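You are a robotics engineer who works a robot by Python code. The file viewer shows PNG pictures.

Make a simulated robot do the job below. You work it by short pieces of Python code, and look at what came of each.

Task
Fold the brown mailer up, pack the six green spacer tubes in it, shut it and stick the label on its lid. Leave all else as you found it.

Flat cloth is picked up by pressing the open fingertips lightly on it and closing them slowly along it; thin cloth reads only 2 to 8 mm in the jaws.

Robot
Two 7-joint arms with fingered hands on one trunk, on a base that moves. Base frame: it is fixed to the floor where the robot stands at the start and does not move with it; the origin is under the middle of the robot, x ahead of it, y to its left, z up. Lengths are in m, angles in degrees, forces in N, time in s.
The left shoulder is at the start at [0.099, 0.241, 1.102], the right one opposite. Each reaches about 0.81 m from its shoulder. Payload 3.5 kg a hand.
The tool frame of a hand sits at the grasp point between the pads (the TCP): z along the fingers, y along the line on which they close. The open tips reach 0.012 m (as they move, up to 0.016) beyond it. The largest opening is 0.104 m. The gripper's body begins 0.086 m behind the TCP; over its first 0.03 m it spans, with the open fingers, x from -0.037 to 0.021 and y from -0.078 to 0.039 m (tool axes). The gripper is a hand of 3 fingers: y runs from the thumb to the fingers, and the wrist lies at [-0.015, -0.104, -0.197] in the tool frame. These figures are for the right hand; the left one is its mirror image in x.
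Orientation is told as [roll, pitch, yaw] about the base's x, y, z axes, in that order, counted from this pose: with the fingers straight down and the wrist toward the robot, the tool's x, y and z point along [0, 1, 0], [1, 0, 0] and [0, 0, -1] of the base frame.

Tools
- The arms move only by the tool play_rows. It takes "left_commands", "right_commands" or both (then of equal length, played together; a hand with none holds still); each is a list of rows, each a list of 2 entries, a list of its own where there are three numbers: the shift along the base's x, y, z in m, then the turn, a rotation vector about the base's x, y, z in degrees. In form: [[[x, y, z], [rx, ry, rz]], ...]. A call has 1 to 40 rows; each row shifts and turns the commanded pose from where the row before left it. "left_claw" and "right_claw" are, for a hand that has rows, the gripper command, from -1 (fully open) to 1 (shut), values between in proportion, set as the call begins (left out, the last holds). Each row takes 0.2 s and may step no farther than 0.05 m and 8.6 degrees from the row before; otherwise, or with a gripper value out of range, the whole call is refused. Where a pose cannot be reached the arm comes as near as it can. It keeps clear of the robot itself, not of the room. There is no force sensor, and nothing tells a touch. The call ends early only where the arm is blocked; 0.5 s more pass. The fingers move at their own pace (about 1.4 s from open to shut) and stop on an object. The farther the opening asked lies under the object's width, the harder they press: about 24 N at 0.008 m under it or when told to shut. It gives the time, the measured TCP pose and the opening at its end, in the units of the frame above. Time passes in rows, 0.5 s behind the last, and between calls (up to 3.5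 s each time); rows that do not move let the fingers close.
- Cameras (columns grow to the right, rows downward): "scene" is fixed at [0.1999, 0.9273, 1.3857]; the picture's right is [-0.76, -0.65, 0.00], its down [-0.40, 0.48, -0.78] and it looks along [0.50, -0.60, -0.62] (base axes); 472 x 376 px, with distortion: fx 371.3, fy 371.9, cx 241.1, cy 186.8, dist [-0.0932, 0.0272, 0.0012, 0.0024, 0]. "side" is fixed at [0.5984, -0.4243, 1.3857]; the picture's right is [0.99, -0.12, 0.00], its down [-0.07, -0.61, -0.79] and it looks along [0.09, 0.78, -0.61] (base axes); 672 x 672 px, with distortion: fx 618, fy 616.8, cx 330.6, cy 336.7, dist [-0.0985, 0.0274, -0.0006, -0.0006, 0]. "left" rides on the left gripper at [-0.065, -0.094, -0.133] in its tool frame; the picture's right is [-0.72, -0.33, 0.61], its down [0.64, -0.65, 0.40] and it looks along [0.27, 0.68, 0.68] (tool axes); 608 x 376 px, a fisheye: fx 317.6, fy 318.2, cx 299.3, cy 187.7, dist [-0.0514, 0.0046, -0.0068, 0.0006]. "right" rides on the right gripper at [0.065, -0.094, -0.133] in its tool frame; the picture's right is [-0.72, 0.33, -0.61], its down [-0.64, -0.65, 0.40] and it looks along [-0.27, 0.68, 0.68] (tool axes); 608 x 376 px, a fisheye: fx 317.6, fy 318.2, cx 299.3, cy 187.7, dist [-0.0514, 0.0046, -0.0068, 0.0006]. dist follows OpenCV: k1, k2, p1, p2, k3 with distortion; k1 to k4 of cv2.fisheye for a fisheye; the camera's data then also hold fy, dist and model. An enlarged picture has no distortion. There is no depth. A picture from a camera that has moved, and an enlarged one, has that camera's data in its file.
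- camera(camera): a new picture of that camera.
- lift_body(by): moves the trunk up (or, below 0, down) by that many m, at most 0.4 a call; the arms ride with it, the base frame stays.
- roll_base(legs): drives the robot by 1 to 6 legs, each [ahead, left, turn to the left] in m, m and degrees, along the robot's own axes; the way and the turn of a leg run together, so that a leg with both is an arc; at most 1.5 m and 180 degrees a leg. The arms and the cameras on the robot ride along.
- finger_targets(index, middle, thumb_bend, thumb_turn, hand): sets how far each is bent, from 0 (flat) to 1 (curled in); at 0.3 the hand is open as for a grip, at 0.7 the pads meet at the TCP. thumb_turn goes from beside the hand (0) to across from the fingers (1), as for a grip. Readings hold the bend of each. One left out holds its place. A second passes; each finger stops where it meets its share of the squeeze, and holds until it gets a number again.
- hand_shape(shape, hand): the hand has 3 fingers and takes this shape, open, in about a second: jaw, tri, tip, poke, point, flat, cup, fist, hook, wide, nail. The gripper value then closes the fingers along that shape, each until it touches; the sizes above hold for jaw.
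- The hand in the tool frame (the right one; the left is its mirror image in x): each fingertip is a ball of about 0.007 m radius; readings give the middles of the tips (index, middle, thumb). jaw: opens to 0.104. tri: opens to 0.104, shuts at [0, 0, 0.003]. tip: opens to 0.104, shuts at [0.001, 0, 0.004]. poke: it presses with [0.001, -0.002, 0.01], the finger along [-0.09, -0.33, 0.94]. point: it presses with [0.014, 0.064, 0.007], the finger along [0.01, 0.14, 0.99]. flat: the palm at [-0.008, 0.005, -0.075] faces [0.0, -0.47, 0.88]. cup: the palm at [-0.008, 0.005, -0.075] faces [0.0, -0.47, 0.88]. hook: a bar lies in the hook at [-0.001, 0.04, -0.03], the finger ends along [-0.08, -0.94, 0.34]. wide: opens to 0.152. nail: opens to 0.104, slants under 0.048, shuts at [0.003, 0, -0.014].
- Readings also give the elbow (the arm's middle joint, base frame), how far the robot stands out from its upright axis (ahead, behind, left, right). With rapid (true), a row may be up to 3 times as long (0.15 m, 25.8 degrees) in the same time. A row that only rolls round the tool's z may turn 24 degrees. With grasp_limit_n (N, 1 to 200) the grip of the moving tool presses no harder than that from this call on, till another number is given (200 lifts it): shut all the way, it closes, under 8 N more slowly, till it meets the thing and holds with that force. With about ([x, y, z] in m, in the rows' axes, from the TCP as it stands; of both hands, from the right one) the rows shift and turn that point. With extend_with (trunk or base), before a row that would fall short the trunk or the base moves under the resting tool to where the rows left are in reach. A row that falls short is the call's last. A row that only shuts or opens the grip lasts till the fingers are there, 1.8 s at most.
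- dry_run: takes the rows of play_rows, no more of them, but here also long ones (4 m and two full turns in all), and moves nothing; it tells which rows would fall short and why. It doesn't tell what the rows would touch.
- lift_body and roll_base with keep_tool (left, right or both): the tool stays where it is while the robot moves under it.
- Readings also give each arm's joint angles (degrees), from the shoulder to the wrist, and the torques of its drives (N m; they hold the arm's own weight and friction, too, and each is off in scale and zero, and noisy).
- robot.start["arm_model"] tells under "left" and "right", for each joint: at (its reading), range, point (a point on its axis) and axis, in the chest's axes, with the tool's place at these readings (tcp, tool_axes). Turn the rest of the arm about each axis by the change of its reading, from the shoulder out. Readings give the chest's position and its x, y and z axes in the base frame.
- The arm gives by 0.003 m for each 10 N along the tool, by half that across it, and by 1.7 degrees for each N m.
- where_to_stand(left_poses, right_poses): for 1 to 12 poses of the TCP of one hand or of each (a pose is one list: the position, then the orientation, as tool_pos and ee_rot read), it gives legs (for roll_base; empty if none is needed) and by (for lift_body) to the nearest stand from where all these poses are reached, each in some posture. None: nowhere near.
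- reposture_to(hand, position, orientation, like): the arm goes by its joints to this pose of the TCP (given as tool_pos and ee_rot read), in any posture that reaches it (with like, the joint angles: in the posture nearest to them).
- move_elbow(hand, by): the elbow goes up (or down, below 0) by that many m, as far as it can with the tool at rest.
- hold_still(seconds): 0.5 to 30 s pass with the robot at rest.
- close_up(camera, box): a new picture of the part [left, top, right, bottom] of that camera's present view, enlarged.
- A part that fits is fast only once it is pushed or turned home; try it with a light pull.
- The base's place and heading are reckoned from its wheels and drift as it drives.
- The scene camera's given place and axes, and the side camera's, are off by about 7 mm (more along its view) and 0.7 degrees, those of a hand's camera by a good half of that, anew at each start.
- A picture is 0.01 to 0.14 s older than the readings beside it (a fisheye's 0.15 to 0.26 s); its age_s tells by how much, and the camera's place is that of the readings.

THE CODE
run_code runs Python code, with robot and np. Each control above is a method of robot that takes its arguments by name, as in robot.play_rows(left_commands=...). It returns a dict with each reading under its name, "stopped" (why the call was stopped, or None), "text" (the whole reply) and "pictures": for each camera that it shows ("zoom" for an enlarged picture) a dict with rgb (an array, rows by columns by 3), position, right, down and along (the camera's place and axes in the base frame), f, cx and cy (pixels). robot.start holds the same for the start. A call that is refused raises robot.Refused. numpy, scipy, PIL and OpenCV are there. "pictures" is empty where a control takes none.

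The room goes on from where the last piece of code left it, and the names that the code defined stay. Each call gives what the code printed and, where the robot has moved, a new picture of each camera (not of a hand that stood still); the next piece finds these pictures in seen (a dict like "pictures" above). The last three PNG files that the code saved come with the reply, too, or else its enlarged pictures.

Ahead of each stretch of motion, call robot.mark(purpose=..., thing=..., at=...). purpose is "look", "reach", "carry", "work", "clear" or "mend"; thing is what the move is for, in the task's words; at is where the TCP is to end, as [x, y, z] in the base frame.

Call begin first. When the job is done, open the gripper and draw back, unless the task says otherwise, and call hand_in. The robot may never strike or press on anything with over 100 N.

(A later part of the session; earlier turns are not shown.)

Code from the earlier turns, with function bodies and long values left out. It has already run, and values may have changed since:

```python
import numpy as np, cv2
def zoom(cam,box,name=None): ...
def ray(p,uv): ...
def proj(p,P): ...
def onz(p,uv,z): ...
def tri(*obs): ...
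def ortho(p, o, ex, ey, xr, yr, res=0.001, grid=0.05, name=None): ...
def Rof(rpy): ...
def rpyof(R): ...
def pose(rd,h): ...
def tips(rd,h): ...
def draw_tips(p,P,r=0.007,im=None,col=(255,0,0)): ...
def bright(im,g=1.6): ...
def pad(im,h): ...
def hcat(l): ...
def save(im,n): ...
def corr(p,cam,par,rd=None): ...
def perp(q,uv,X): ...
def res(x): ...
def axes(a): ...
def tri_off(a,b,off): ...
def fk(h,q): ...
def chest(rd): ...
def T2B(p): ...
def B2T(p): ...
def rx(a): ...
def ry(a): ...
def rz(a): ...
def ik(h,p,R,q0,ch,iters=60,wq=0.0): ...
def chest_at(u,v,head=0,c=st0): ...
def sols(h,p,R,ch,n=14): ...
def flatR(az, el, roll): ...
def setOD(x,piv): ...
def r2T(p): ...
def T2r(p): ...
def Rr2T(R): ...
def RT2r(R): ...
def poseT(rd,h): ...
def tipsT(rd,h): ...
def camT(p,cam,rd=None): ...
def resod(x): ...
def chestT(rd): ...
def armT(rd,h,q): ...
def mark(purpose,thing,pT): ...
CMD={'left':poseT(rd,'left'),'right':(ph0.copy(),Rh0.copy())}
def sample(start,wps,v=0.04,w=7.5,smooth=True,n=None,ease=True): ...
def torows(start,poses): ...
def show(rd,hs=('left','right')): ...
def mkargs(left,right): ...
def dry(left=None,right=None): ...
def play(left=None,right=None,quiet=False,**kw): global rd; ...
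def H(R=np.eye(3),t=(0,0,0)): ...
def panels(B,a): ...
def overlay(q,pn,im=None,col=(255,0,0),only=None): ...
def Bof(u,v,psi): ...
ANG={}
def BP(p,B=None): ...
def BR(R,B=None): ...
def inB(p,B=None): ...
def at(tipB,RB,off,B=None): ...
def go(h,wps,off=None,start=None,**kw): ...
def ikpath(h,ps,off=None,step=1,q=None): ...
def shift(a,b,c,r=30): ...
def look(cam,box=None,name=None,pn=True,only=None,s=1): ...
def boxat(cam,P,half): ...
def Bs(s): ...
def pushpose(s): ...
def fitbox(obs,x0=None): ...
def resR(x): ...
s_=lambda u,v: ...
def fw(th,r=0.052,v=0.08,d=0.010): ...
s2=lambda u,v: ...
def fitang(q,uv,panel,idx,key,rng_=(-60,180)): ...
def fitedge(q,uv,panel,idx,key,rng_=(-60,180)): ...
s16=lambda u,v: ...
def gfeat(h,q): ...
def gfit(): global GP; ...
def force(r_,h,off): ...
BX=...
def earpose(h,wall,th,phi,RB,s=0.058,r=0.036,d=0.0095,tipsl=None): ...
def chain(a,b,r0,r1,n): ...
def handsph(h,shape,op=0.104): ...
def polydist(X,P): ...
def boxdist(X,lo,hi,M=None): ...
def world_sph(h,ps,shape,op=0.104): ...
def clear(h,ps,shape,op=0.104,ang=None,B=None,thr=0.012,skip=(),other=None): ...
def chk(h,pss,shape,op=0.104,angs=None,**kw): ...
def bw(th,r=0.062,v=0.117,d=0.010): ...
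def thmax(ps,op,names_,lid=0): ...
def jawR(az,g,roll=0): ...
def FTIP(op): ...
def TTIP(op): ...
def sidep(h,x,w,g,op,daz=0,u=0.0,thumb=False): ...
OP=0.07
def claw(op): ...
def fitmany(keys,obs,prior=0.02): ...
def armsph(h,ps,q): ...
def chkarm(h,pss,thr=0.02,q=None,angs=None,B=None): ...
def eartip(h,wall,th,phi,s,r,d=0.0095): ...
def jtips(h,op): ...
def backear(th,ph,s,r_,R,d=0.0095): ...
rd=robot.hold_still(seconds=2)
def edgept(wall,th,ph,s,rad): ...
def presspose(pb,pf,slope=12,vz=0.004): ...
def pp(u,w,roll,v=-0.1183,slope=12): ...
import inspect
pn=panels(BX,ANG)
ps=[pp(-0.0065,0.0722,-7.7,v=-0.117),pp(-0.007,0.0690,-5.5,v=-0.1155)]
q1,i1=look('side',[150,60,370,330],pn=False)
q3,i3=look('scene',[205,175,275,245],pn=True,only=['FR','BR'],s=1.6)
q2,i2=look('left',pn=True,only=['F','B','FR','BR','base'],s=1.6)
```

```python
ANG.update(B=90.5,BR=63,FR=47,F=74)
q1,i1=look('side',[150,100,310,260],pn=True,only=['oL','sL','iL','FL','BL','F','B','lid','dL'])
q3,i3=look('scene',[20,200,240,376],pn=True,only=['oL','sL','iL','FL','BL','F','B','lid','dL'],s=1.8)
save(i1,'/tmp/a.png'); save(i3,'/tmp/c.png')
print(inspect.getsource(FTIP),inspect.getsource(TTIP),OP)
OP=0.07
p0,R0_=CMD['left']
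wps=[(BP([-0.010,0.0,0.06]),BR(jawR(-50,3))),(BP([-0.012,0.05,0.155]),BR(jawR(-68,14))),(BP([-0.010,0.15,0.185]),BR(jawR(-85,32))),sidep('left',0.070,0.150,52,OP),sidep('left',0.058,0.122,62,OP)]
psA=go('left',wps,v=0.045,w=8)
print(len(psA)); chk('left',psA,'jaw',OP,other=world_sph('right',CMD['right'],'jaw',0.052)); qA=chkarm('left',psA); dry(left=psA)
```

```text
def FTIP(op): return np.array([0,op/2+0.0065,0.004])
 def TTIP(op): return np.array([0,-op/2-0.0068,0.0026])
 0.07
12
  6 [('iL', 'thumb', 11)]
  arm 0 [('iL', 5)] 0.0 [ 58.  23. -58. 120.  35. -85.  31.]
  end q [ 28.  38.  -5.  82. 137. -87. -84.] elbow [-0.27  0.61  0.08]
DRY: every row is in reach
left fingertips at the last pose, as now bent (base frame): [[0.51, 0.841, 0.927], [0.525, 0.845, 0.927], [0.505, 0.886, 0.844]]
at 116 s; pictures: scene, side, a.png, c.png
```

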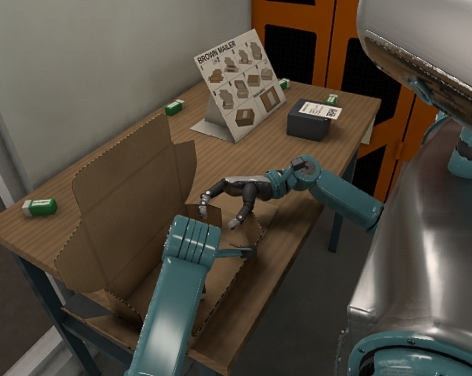

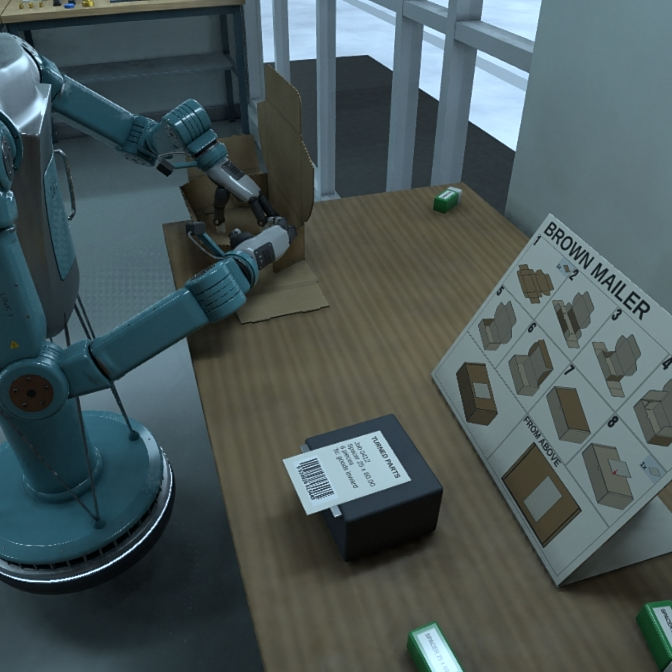

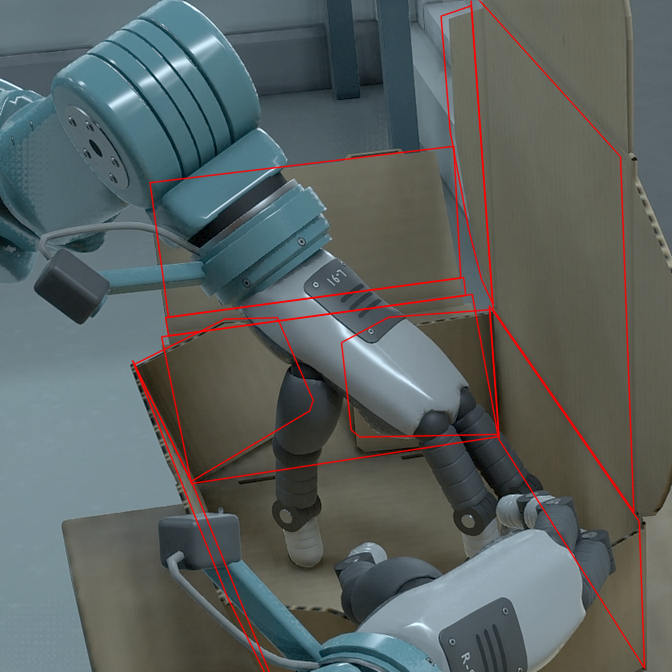

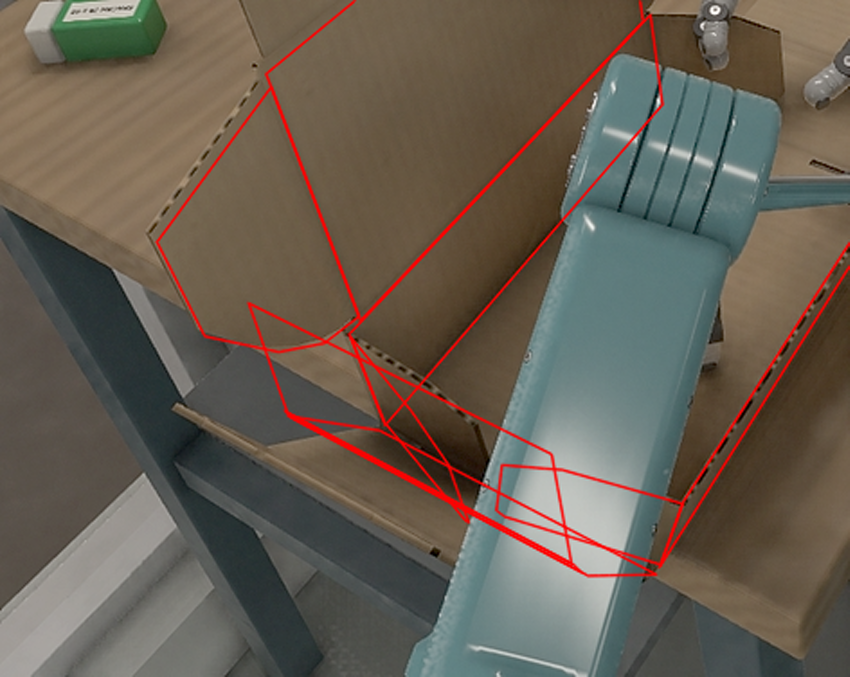

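```python
pn=panels(BX,ANG); print(inB(pn['iL']).round(3),inB(pn['oL']).round(3))
fitmany(['oL','sL','iL'],[(q3,[176/1.8,405/1.8],'iL',1),(q3,[268/1.8,448/1.8],'oL',1),(q1,[437,149],'iL',1)])
q1,i1=look('side',[150,100,310,260],pn=True,only=['oL','sL','iL','FL','BL'])
q3,i3=look('scene',[20,200,240,376],pn=True,only=['oL','sL','iL','FL','BL'],s=1.8)
save(i1,'/tmp/a.png'); save(i3,'/tmp/c.png')
```

```text
[[ 0.075  0.165  0.072]
 [ 0.075  0.16   0.142]
 [-0.075  0.16   0.142]
 [-0.075  0.165  0.072]] [[ 0.08   0.126  0.   ]
 [ 0.08   0.162  0.063]
 [-0.08   0.162  0.063]
 [-0.08   0.126  0.   ]]
{'oL': 48.1, 'sL': -12.8, 'iL': 39.1} rms 1.3
at 116 s; pictures: a.png, c.png
```

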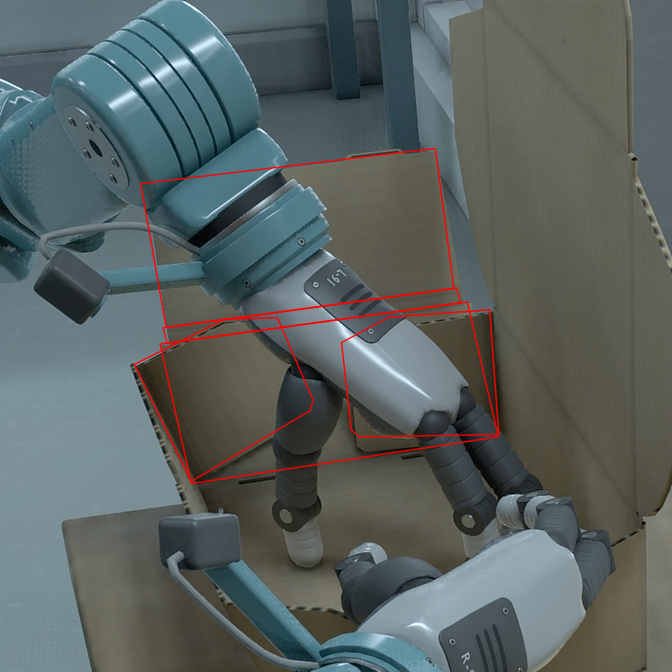

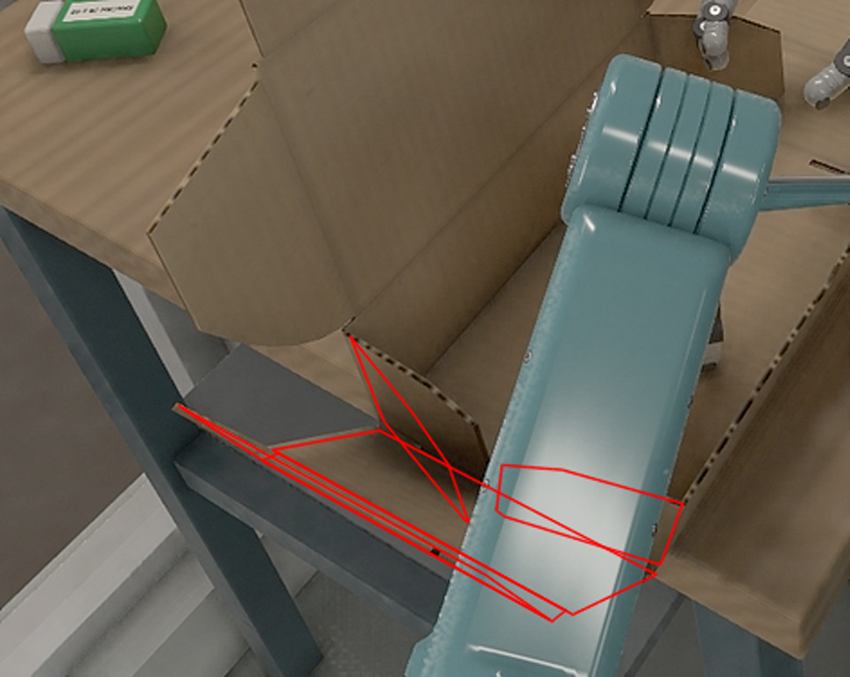

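```python
ANG.update(oL=46,sL=14,iL=14,BL=84)
wps=[(BP([-0.010,0.0,0.06]),BR(jawR(-50,3))),(BP([-0.012,0.055,0.145]),BR(jawR(-68,12))),(BP([-0.010,0.17,0.175]),BR(jawR(-85,28))),sidep('left',0.095,0.150,48,OP),sidep('left',0.098,0.108,60,OP)]
psA=go('left',wps,v=0.045,w=8)
wps=[sidep('left',0.062,0.112,62,OP),sidep('left',0.03,0.118,62,OP),sidep('left',-0.005,0.118,62,OP),sidep('left',0.0115,0.040,60,OP,thumb=True)]
psB=go('left',wps,start=psA[-1],v=0.024,w=6)
print(len(psA),len(psB)); chk('left',psA,'jaw',OP,other=world_sph('right',CMD['right'],'jaw',0.052)); qA=chkarm('left',psA); print('B'); chk('left',psB,'jaw',OP,skip=('oL','sL','iL'));  dry(left=psA+psB)
ikpath('left',psA+psB,step=2)
```

```text
12 7
  arm 0 [('iL', 8)] 0.0 [ 58.  22. -58. 120.  35. -85.  31.]
  end q [ 30.  42.  -6.  75. 139. -93. -88.] elbow [-0.27  0.62  0.09]
B
  5 [('FL', 'thumb', 7), ('BL', 'thumb', 10)]
  6 [('BL', 'thumb', -1), ('FL', 'thumb', 5)]
DRY: every row is in reach
left fingertips at the last pose, as now bent (base frame): [[0.531, 0.754, 0.916], [0.546, 0.758, 0.917], [0.526, 0.802, 0.835]]
0 [ 58.  22. -58. 120.  35. -85.  31.] 0.0 tip [-0.009 -0.008  0.026] wr [-0.074  0.269  0.221] el [-0.15  0.51  0.11]
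2 [ 64.  31. -48. 125.  56. -81.  18.] 0.0 tip [-0.011  0.02   0.106] wr [-0.065  0.329  0.288] el [-0.14  0.56  0.15]
4 [ 62.  43. -36. 125.  81. -72.  -5.] 0.0 tip [-0.012  0.074  0.154] wr [-0.048  0.417  0.317] el [-0.18  0.61  0.17]
6 [ 50.  54. -20. 115. 111. -71. -38.] 0.0 tip [-0.01   0.156  0.174] wr [-0.024  0.53   0.306] el [-0.23  0.66  0.17]
8 [ 36.  55.  -8.  97. 131. -80. -66.] 0.0 tip [-0.003  0.233  0.149] wr [-0.005  0.635  0.232] el [-0.27  0.67  0.15]
10 [ 30.  45.  -6.  80. 138. -90. -83.] 0.0 tip [0.    0.251 0.093] wr [0.004 0.667 0.118] el [-0.27  0.64  0.11]
12 [ 29.  41.  -6.  77. 139. -91. -87.] 0.0 tip [-0.     0.236  0.075] wr [0.004 0.654 0.08 ] el [-0.27  0.62  0.09]
14 [ 28.  37.  -7.  83. 137. -85. -85.] 0.0 tip [-0.     0.194  0.081] wr [0.006 0.612 0.081] el [-0.27  0.6   0.08]
16 [ 28.  34.  -9.  88. 133. -80. -83.] 0.0 tip [-0.     0.151  0.083] wr [0.007 0.569 0.084] el [-0.27  0.59  0.06]
18 [ 29.  32. -12.  91. 129. -76. -81.] 0.0 tip [0.    0.119 0.077] wr [0.008 0.536 0.086] el [-0.27  0.58  0.06]
at 116 s; pictures: scene, side
```

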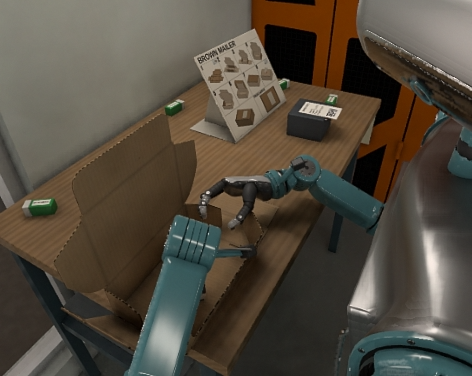

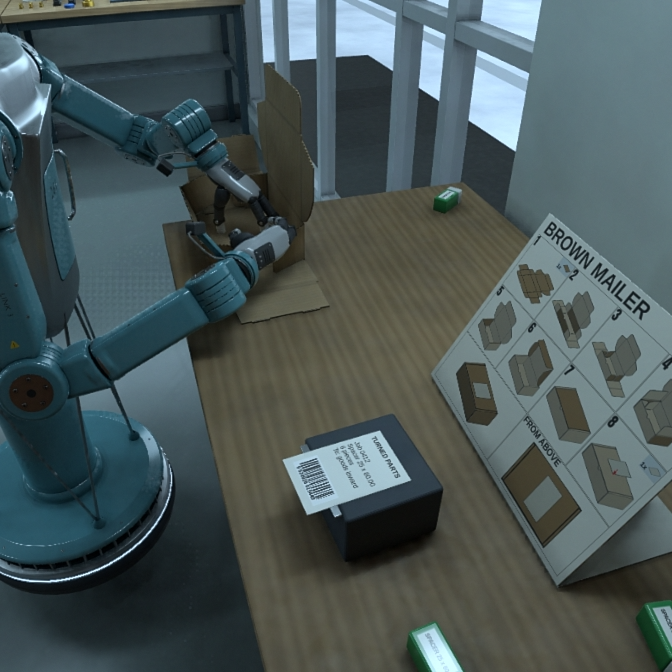

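```python
mark('reach','left side wall of the mailer',psA[-1][0])
play(left=psA,left_claw=claw(OP),quiet=True)
mark('work','left side wall of the mailer',psB[-1][0])
play(left=psB)
print(force(rd,'right',np.zeros(3)),force(rd,'left',np.zeros(3)))
print([(inB(t)-[0,0.126,0]).round(4) for t in tipsT(rd,'left')])
ANG.update(oL=90,sL=25,iL=25,BL=90,FL=90)
q1,i1=look('side',[150,130,330,310],pn=False)
q3,i3=look('scene',[40,200,260,376],pn=False,s=1.8)
q2,i2=look('left',pn=False,s=1.6)
save(i1,'/tmp/a.png'); save(i2,'/tmp/b.png'); save(i3,'/tmp/c.png')
```

```text
left T [0.0007 0.3148 0.0768] err [ 0.1  2.  -0.7] rot [-0.1  0.  -0. ] w 0.0696 q [28, 30, -9, 91, 127, -78, -80]
   tips [[-0.0049, 0.2902, 0.1113], [0.0117, 0.292, 0.1117], [-0.0003, 0.3338, 0.0379]] bend [0.43, 0.44, 0.43, 0.99] tq [7.65, 3.54, 2.36, 3.83, 0.64, 0.06, 0.04]
(array([-0.3,  0.1, -8.7]), array([-3.95,  0.98, -0.92, -3.25, -1.5 , -1.08, -0.16])) (array([-0.4, -1.7, -1.4]), array([-0.46, -0.57, -0.67,  0.13, -0.31, -0.12, -0.01]))
[array([-0.0062, -0.0295,  0.1113]), array([ 0.0104, -0.0283,  0.1117]), array([-0.0001,  0.0139,  0.0379])]
at 122 s; pictures: scene, left, side, a.png, b.png, c.png
```

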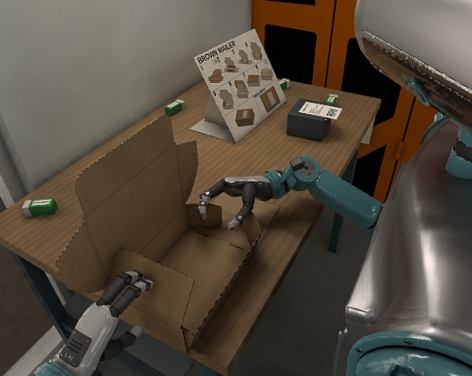

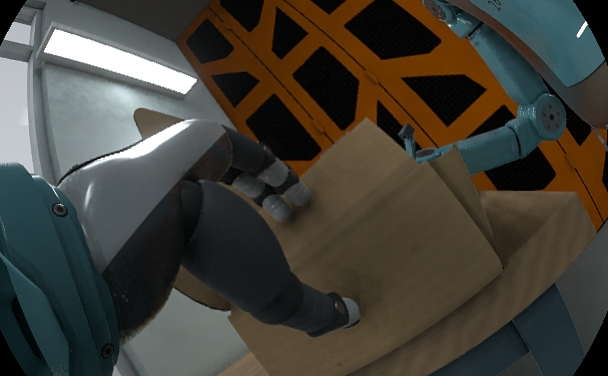

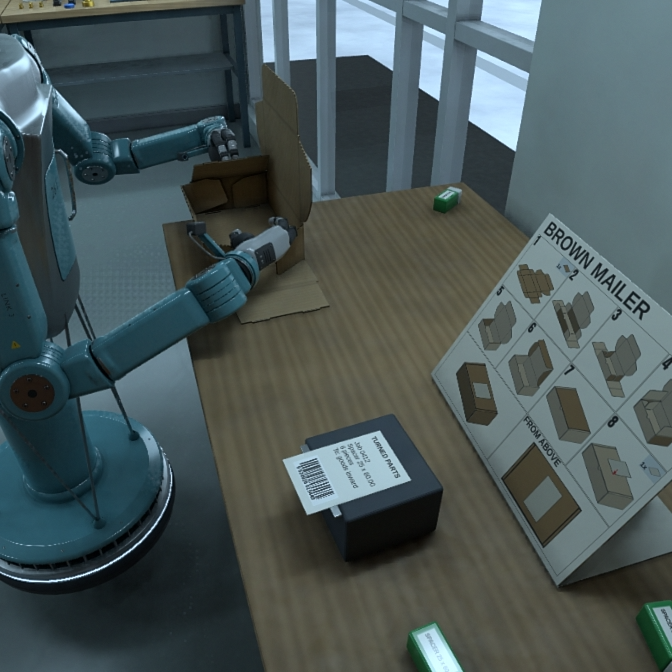

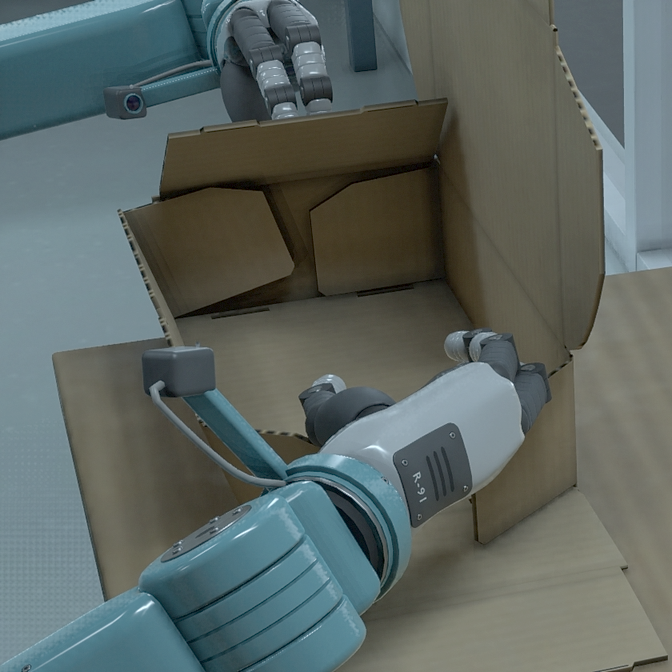

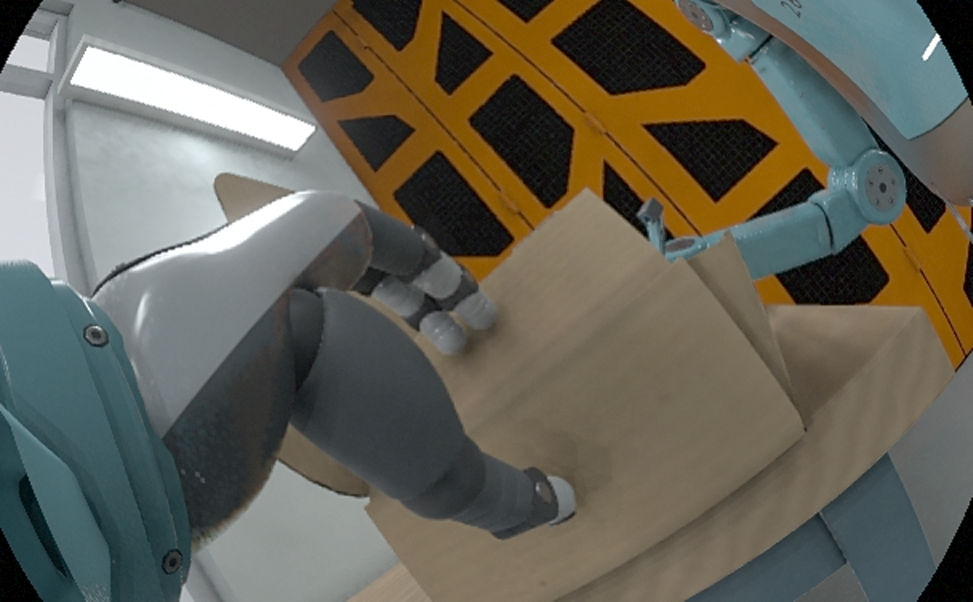

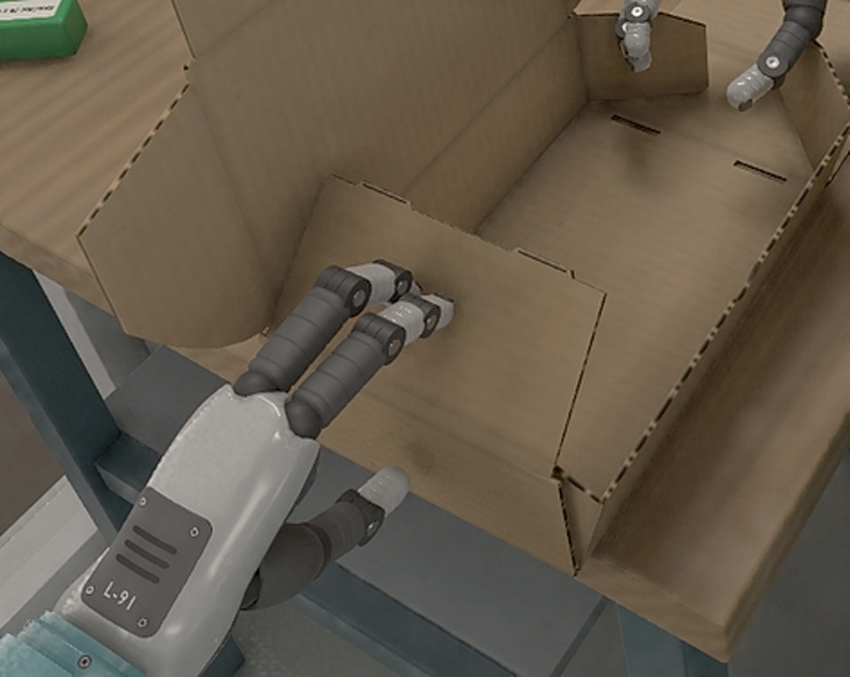

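```python
S=lambda x,y,k=1.8:[x/k,y/k]
BX=fitbox([(q3,S(577,573),[-0.080,0.126,0]),(q3,S(589,103),[0.078,-0.1225,0]),(q1,[444,279],[0.078,0.1225,0]),(q1,[577,488],[0.081,-0.1235,0]),(q2,S(805,430,1.6),[-0.080,0.127,0])])
fitmany(['oL','sL','iL'],[(q3,S(605,292),'iL',2),(q3,S(332,174),'iL',1),(q1,[447,99],'iL',1),(q1,[168,135],'iL',2),(q3,S(560,478),'oL',2),(q2,S(688,259,1.6),'oL',2),(q2,S(585,187,1.6),'iL',2)])
fitmany(['F','FL'],[(q3,S(605,500),'F',1),(q1,[119,211],'F',1),(q1,[262,191],'FL',3),(q1,[294,266],'FL',2),(q1,[214,186],'FL',4)])
fitmany(['B','BL'],[(q1,[310,211],'BL',3),(q1,[353,182],'BL',4),(q1,[318,290],'BL',2),(q1,[572,350],'B',1)])
q1,i1=look('side',[180,140,290,250],pn=True,only=['oL','sL','iL','FL','BL','F','B'])
save(i1,'/tmp/a.png')
```

```text
box [0.0055 0.1923 1.3805] rms mm 2.35
{'oL': 91.7, 'sL': 3.4, 'iL': 42.8} rms 1.9
{'F': 73.6, 'FL': 97.9} rms 1.1
{'B': 90.1, 'BL': 90.5} rms 1.3
at 122 s; pictures: a.png
```

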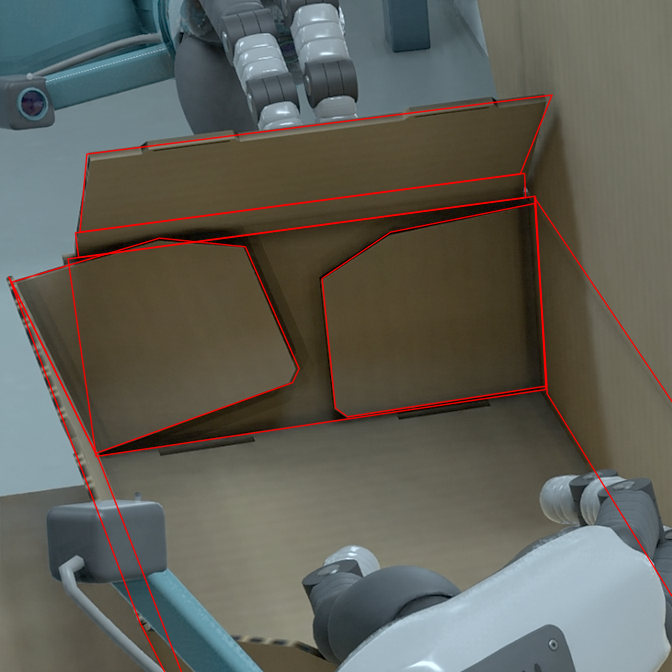

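```python
ps=go('left',[sidep('left',0.0105,0.040,34,OP,thumb=True)],off=TTIP(OP),v=0.02,w=5.5)
print(len(ps))
mark('work','left inner wall of the mailer',ps[-1][0])
play(left=ps)
print(force(rd,'right',np.zeros(3)),force(rd,'left',np.zeros(3)))
print([(inB(t)-[0,0.126,0]).round(4) for t in tipsT(rd,'left')])
q1,i1=look('side',[170,130,300,260],pn=False)
q3,i3=look('scene',[40,200,260,376],pn=False,s=1.8)
q2,i2=look('left',pn=False,s=1.6)
save(i1,'/tmp/a.png'); save(i2,'/tmp/b.png'); save(i3,'/tmp/c.png')
```

```text
6
left T [0.003  0.2983 0.0683] err [0.  2.8 2.8] rot [-0.3 -0.2  0.1] w 0.0705 q [39, 38, -22, 102, 108, -72, -60]
   tips [[-0.0025, 0.2612, 0.0888], [0.0151, 0.2609, 0.0895], [0.0019, 0.3324, 0.0415]] bend [0.43, 0.43, 0.43, 0.99] tq [7.08, 4.6, 2.11, 2.92, -0.19, 0.09, 0.05]
(array([-1. , -1.7, -7.6]), array([-3.31,  1.79, -0.34, -2.88, -1.39, -0.93, -0.09])) (array([ 0.2, -1.5, -5.7]), array([-1.88,  0.61, -1.88, -0.08, -0.96, -0.34,  0.  ]))
[array([-0.0063, -0.0569,  0.0888]), array([ 0.0113, -0.0577,  0.0895]), array([-0.0002,  0.0141,  0.0415])]
at 124 s; pictures: scene, left, side, a.png, b.png, c.png
```

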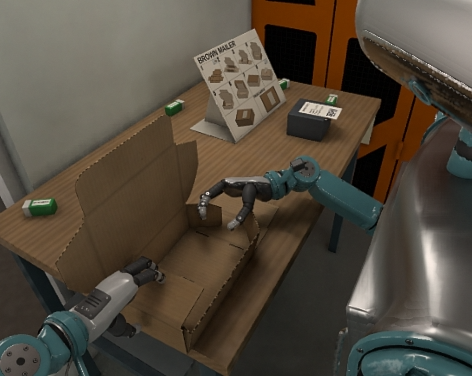

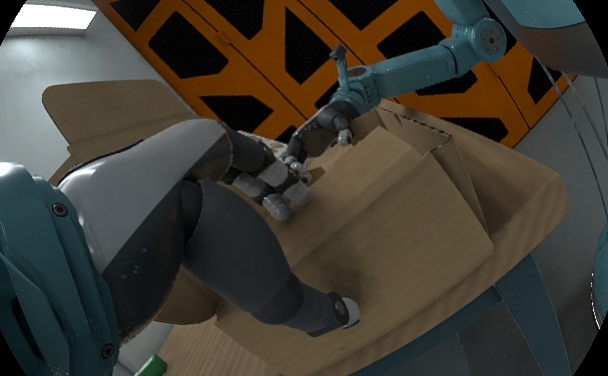

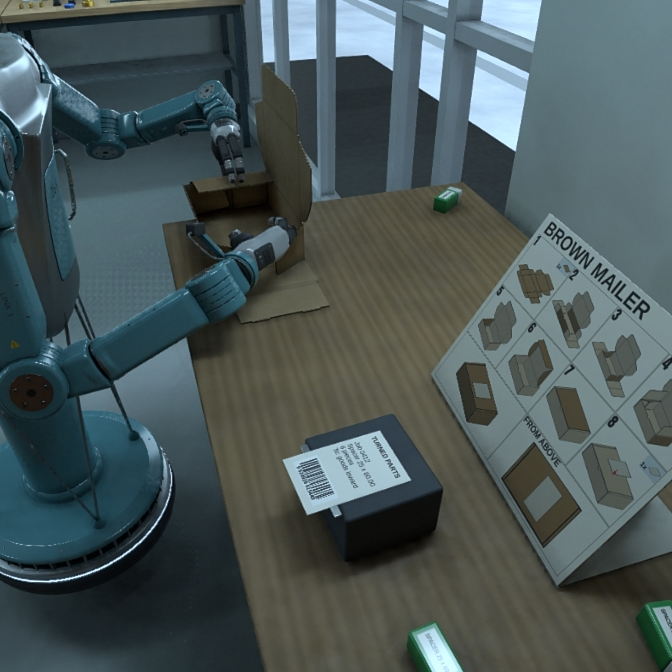

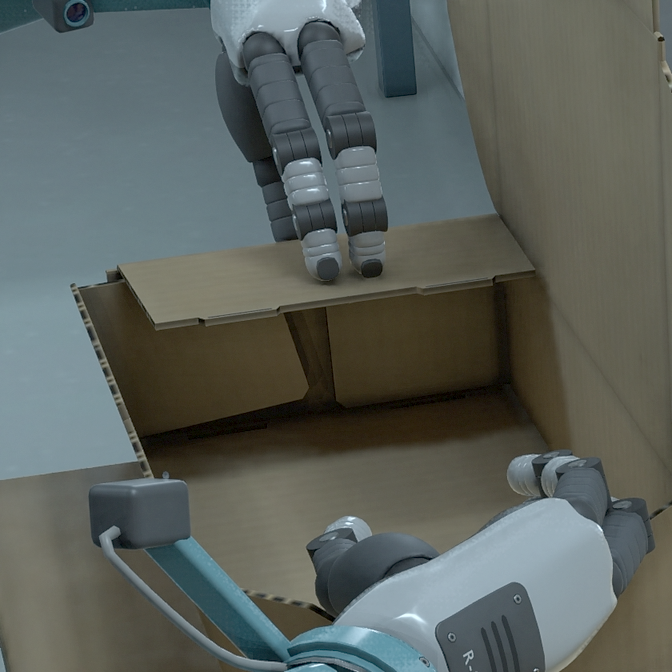

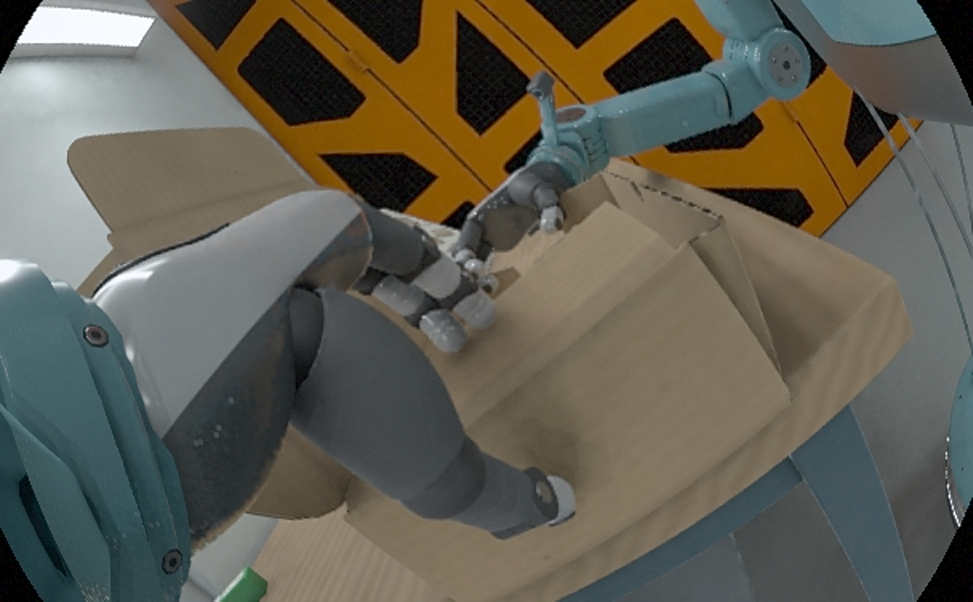

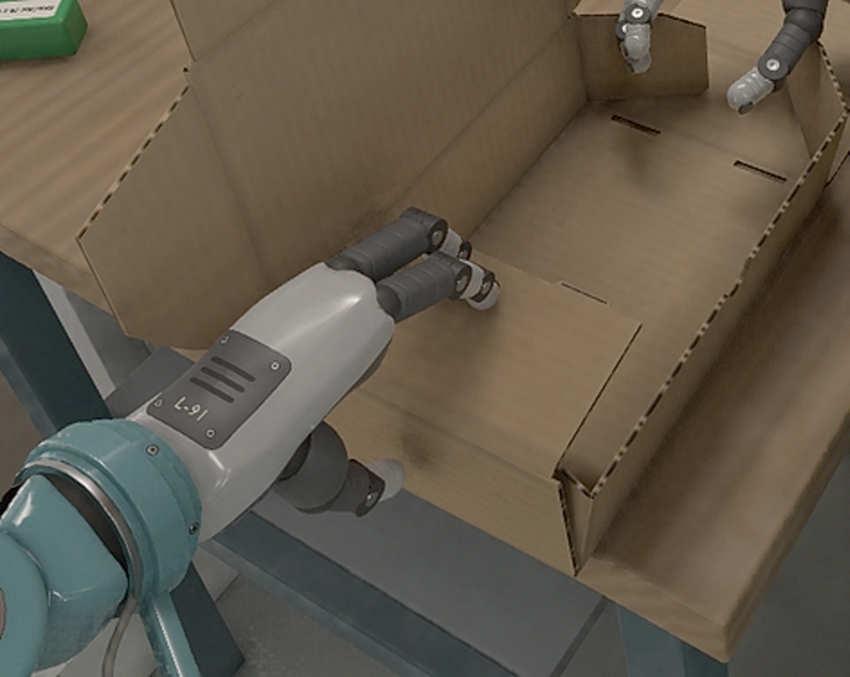

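```python
fitmany(['oL','sL','iL'],[(q3,S(641,323),'iL',2),(q1,[535,273],'iL',1),(q1,[155,328],'iL',2),(q3,S(560,479),'oL',2),(q2,S(693,246,1.6),'oL',2),(q2,S(607,203,1.6),'iL',2),(q1,[119,266],'iL',3)])
fitmany(['F','FL'],[(q3,S(592,496),'F',1),(q1,[73,286],'F',1),(q1,[308,392],'FL',2)])
steps=[(0.05,20,0.040,dict(sL=40,iL=85)),(0.03,10,0.040,dict(sL=50,iL=105)),(0.012,4,0.040,dict(sL=65,iL=115))]
for op,g,w,a in steps:
    ps=sidep('left',0.0098,w,g,op,thumb=True)
    print(op,g,'TCP',(inB(ps[0])-[0,0.126,0]).round(4),'f',(inB(ps[0]+ps[1]@FTIP(op))-[0,0.126,0]).round(4),clear('left',ps,'jaw',op,ang={**ANG,**a,'oL':90},thr=0.006))
ikpath('left',[sidep('left',0.0098,w,g,op,thumb=True) for op,g,w,a in steps])
```

```text
{'oL': 90.4, 'sL': 54.0, 'iL': 32.4} rms 1.9
{'F': 77.3, 'FL': 109.2} rms 1.1
0.05 20 TCP [ 0.     -0.0192  0.0533] f [ 0.     -0.0502  0.0603] [('iL', 'index', 0), ('oL', 'thumb', 1), ('iL', 'middle', 1), ('BL', 'thumb', 6)]
0.03 10 TCP [ 0.     -0.0112  0.0463] f [ 0.     -0.0331  0.0461] [('iL', 'index', 0), ('FL', 'index', 1), ('oL', 'thumb', 1), ('iL', 'middle', 1), ('sL', 'thumb', 4)]
0.012 4 TCP [ 0.     -0.0028  0.0435] f [ 0.     -0.0155  0.0404] [('iL', 'index', -2), ('iL', 'middle', -1), ('oL', 'thumb', 1), ('FL', 'index', 3), ('BL', 'middle', 3)]
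0 [ 47.  40. -31. 105.  97. -74. -49.] 0.0 tip [0.    0.107 0.053] wr [0.014 0.465 0.203] el [-0.21  0.61  0.12]
1 [ 52.  40. -36. 107.  90. -78. -43.] 0.0 tip [0.    0.115 0.046] wr [0.015 0.444 0.223] el [-0.2   0.6   0.13]
2 [ 56.  40. -39. 107.  87. -81. -39.] 0.0 tip [0.    0.123 0.043] wr [0.015 0.434 0.233] el [-0.19  0.6   0.14]
at 124 s; pictures: none, as the robot has not moved
```

```python
t1=sidep('left',0.0105,0.040,19,0.05,thumb=True)
mark('work','left inner wall of the mailer',t1[0])
play(left=go('left',[t1],n=3),left_claw=claw(0.05))
print(force(rd,'right',np.zeros(3)),force(rd,'left',np.zeros(3)))
print([(inB(t)-[0,0.126,0]).round(4) for t in tipsT(rd,'left')])
q1,i1=look('side',[170,130,300,260],pn=False)
q3,i3=look('scene',[40,200,260,376],pn=False,s=1.8)
q2,i2=look('right',[0,150,366,376],pn=False,s=1.5)
save(i1,'/tmp/a.png'); save(i2,'/tmp/b.png'); save(i3,'/tmp/c.png')
```

```text
left T [0.0038 0.3016 0.0661] err [ 0.9  2.1 13.3] rot [-2.  -0.7  0.2] w 0.0627 q [47, 40, -29, 106, 98, -74, -49]
   tips [[-0.001, 0.2633, 0.0778], [0.0164, 0.2605, 0.0795], [0.003, 0.3338, 0.0503]] bend [0.45, 0.43, 0.47, 1.0] tq [2.24, 5.7, -2.68, -0.37, -2.86, -1.51, -0.17]
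(array([-1.9, -1.8, -7. ]), array([-3.61,  1.64, -0.39, -2.29, -1.26, -0.97, -0.08])) (array([  2.1,  -1.3, -23.7]), array([-7.26,  2.14, -6.97, -2.96, -3.46, -2.01, -0.21]))
[array([-0.0047, -0.0549,  0.0778]), array([ 0.0126, -0.0581,  0.0795]), array([0.0009, 0.0155, 0.0503])]
at 125 s; pictures: scene, left, side, a.png, b.png, c.png
```

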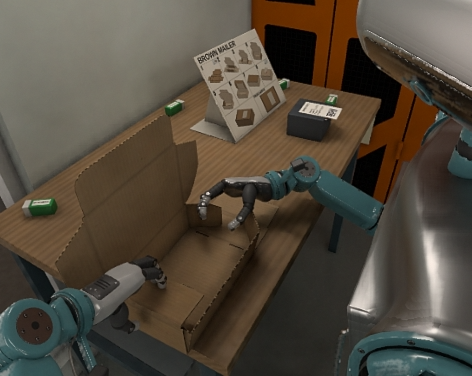

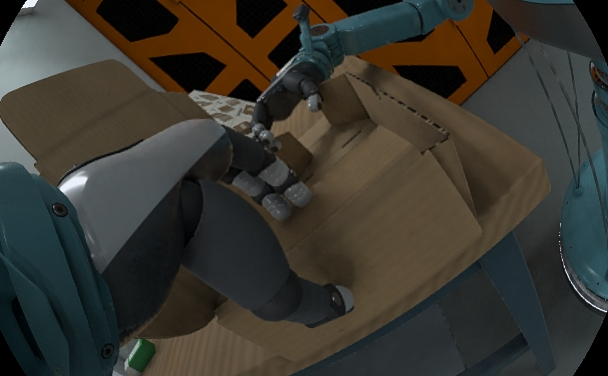

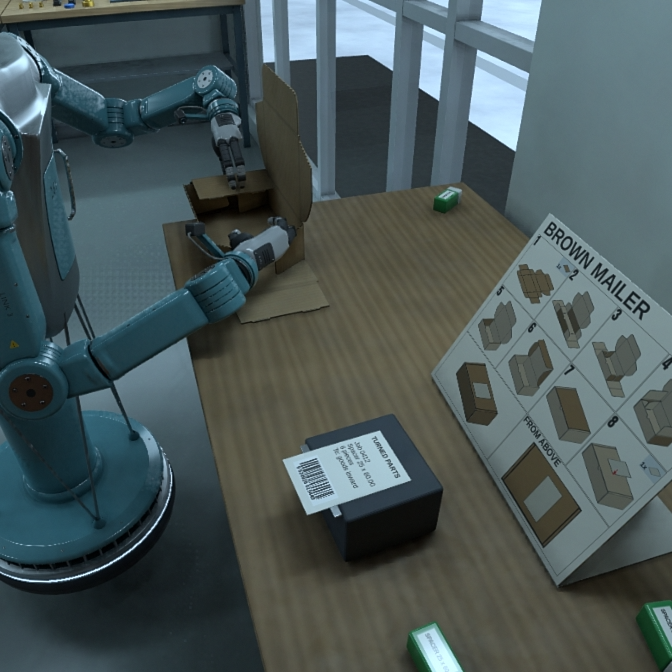

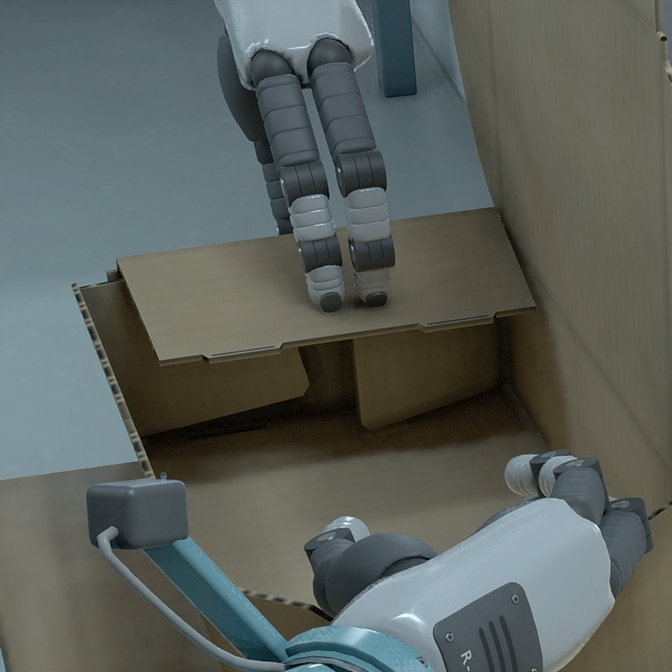

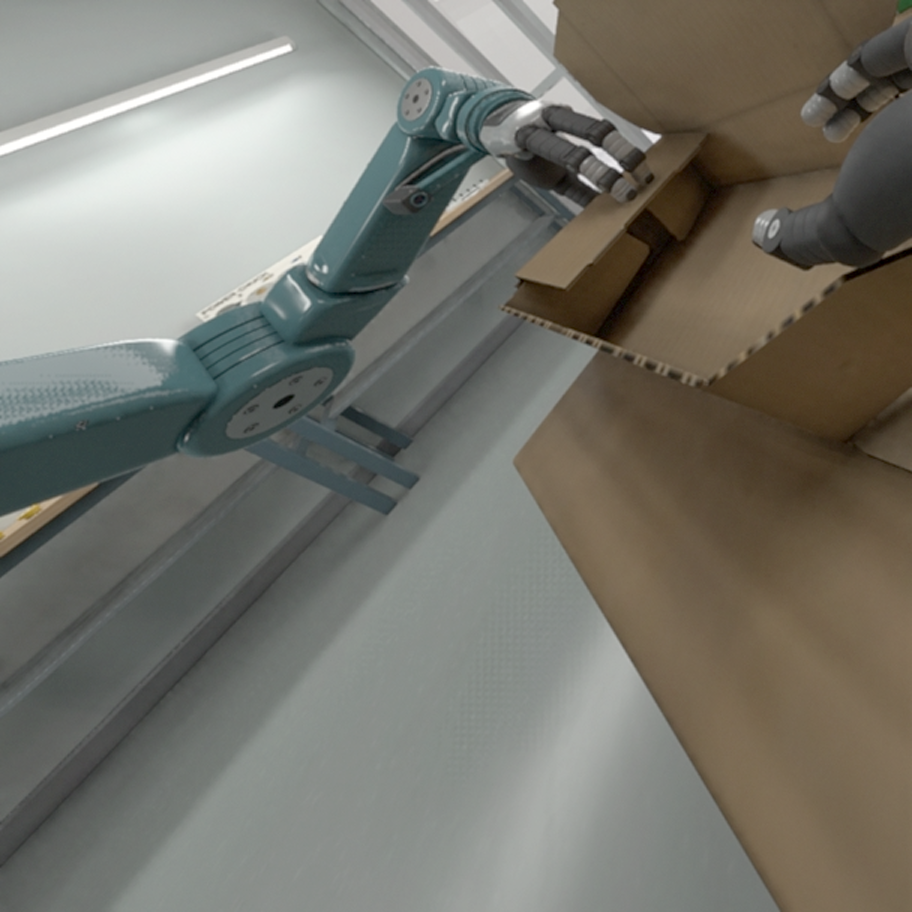

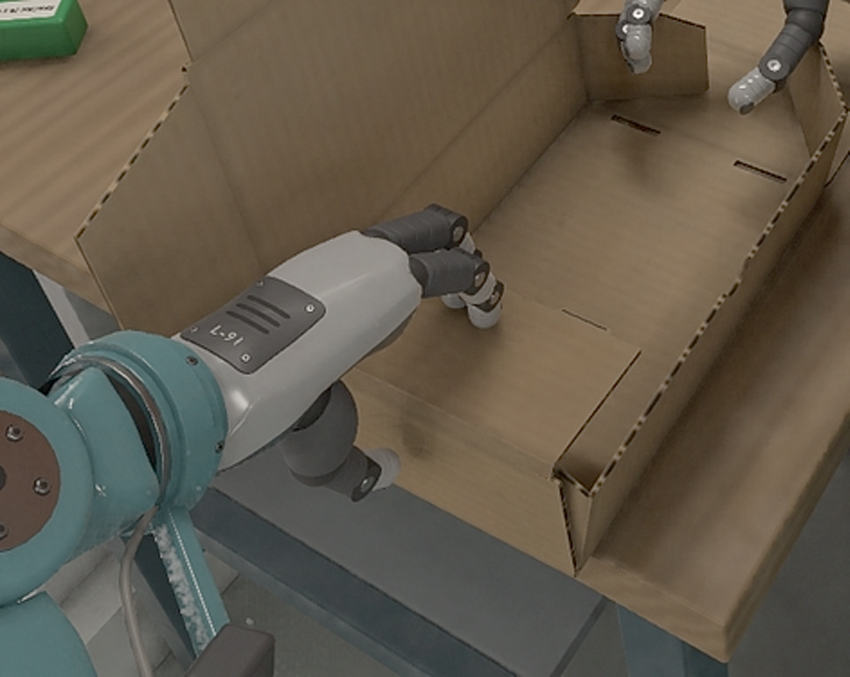

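```python
q4,i4=look('left',pn=False,s=1.6)
fitmany(['oL','sL','iL'],[(q3,S(639,351),'iL',2),(q1,[536,308],'iL',1),(q1,[160,362],'iL',2),(q3,S(560,479),'oL',2),(q4,S(428,152,1),'oL',2),(q4,S(378,125,1),'iL',2),(q1,[117,259],'iL',3),(q1,[497,208],'iL',0)])
fitmany(['F','FL'],[(q3,S(590,494),'F',1),(q1,[73,286],'F',1),(q1,[310,386],'FL',2),(q1,[303,398],'FL',1)])
fitmany(['B','BL'],[(q1,[360,422],'BL',2),(q1,[372,431],'BL',1),(q1,[668,505],'B',1)])
q5,i5=look('side',[185,160,280,255],pn=False)
save(bright(q5['rgb']),'/tmp/a.png')
q6,i6=look('right',[190,190,300,300],pn=False,s=1.3); save(i6,'/tmp/b.png')
q7,i7=look('left',[380,90,500,240],pn=False,s=1.3); save(i7,'/tmp/c.png')
print(inB(panels(BX,ANG)['FL']).round(4),inB(panels(BX,ANG)['BL']).round(4),inB(panels(BX,ANG)['iL']).round(4))
```

```text
{'oL': 91.6, 'sL': 28.8, 'iL': 71.0} rms 2.4
{'F': 77.7, 'FL': 105.1} rms 1.1
{'B': 93.0, 'BL': 108.2} rms 3.9
[[-0.0801  0.1225  0.0029]
 [-0.0122  0.1037  0.0177]
 [-0.0093  0.1027  0.0225]
 [-0.0195  0.1027  0.0694]
 [-0.0459  0.1092  0.0769]
 [-0.0946  0.1225  0.0694]] [[ 0.0793  0.1225  0.003 ]
 [ 0.011   0.1    -0.0006]
 [ 0.007   0.0988  0.0032]
 [ 0.0045  0.0988  0.0511]
 [ 0.0276  0.1066  0.0654]
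 [ 0.0758  0.1225  0.0709]] [[ 0.075   0.1194  0.0807]
 [ 0.075   0.0508  0.0669]
 [-0.075   0.0508  0.0669]
 [-0.075   0.1194  0.0807]]
at 129 s; pictures: a.png, b.png, c.png
```

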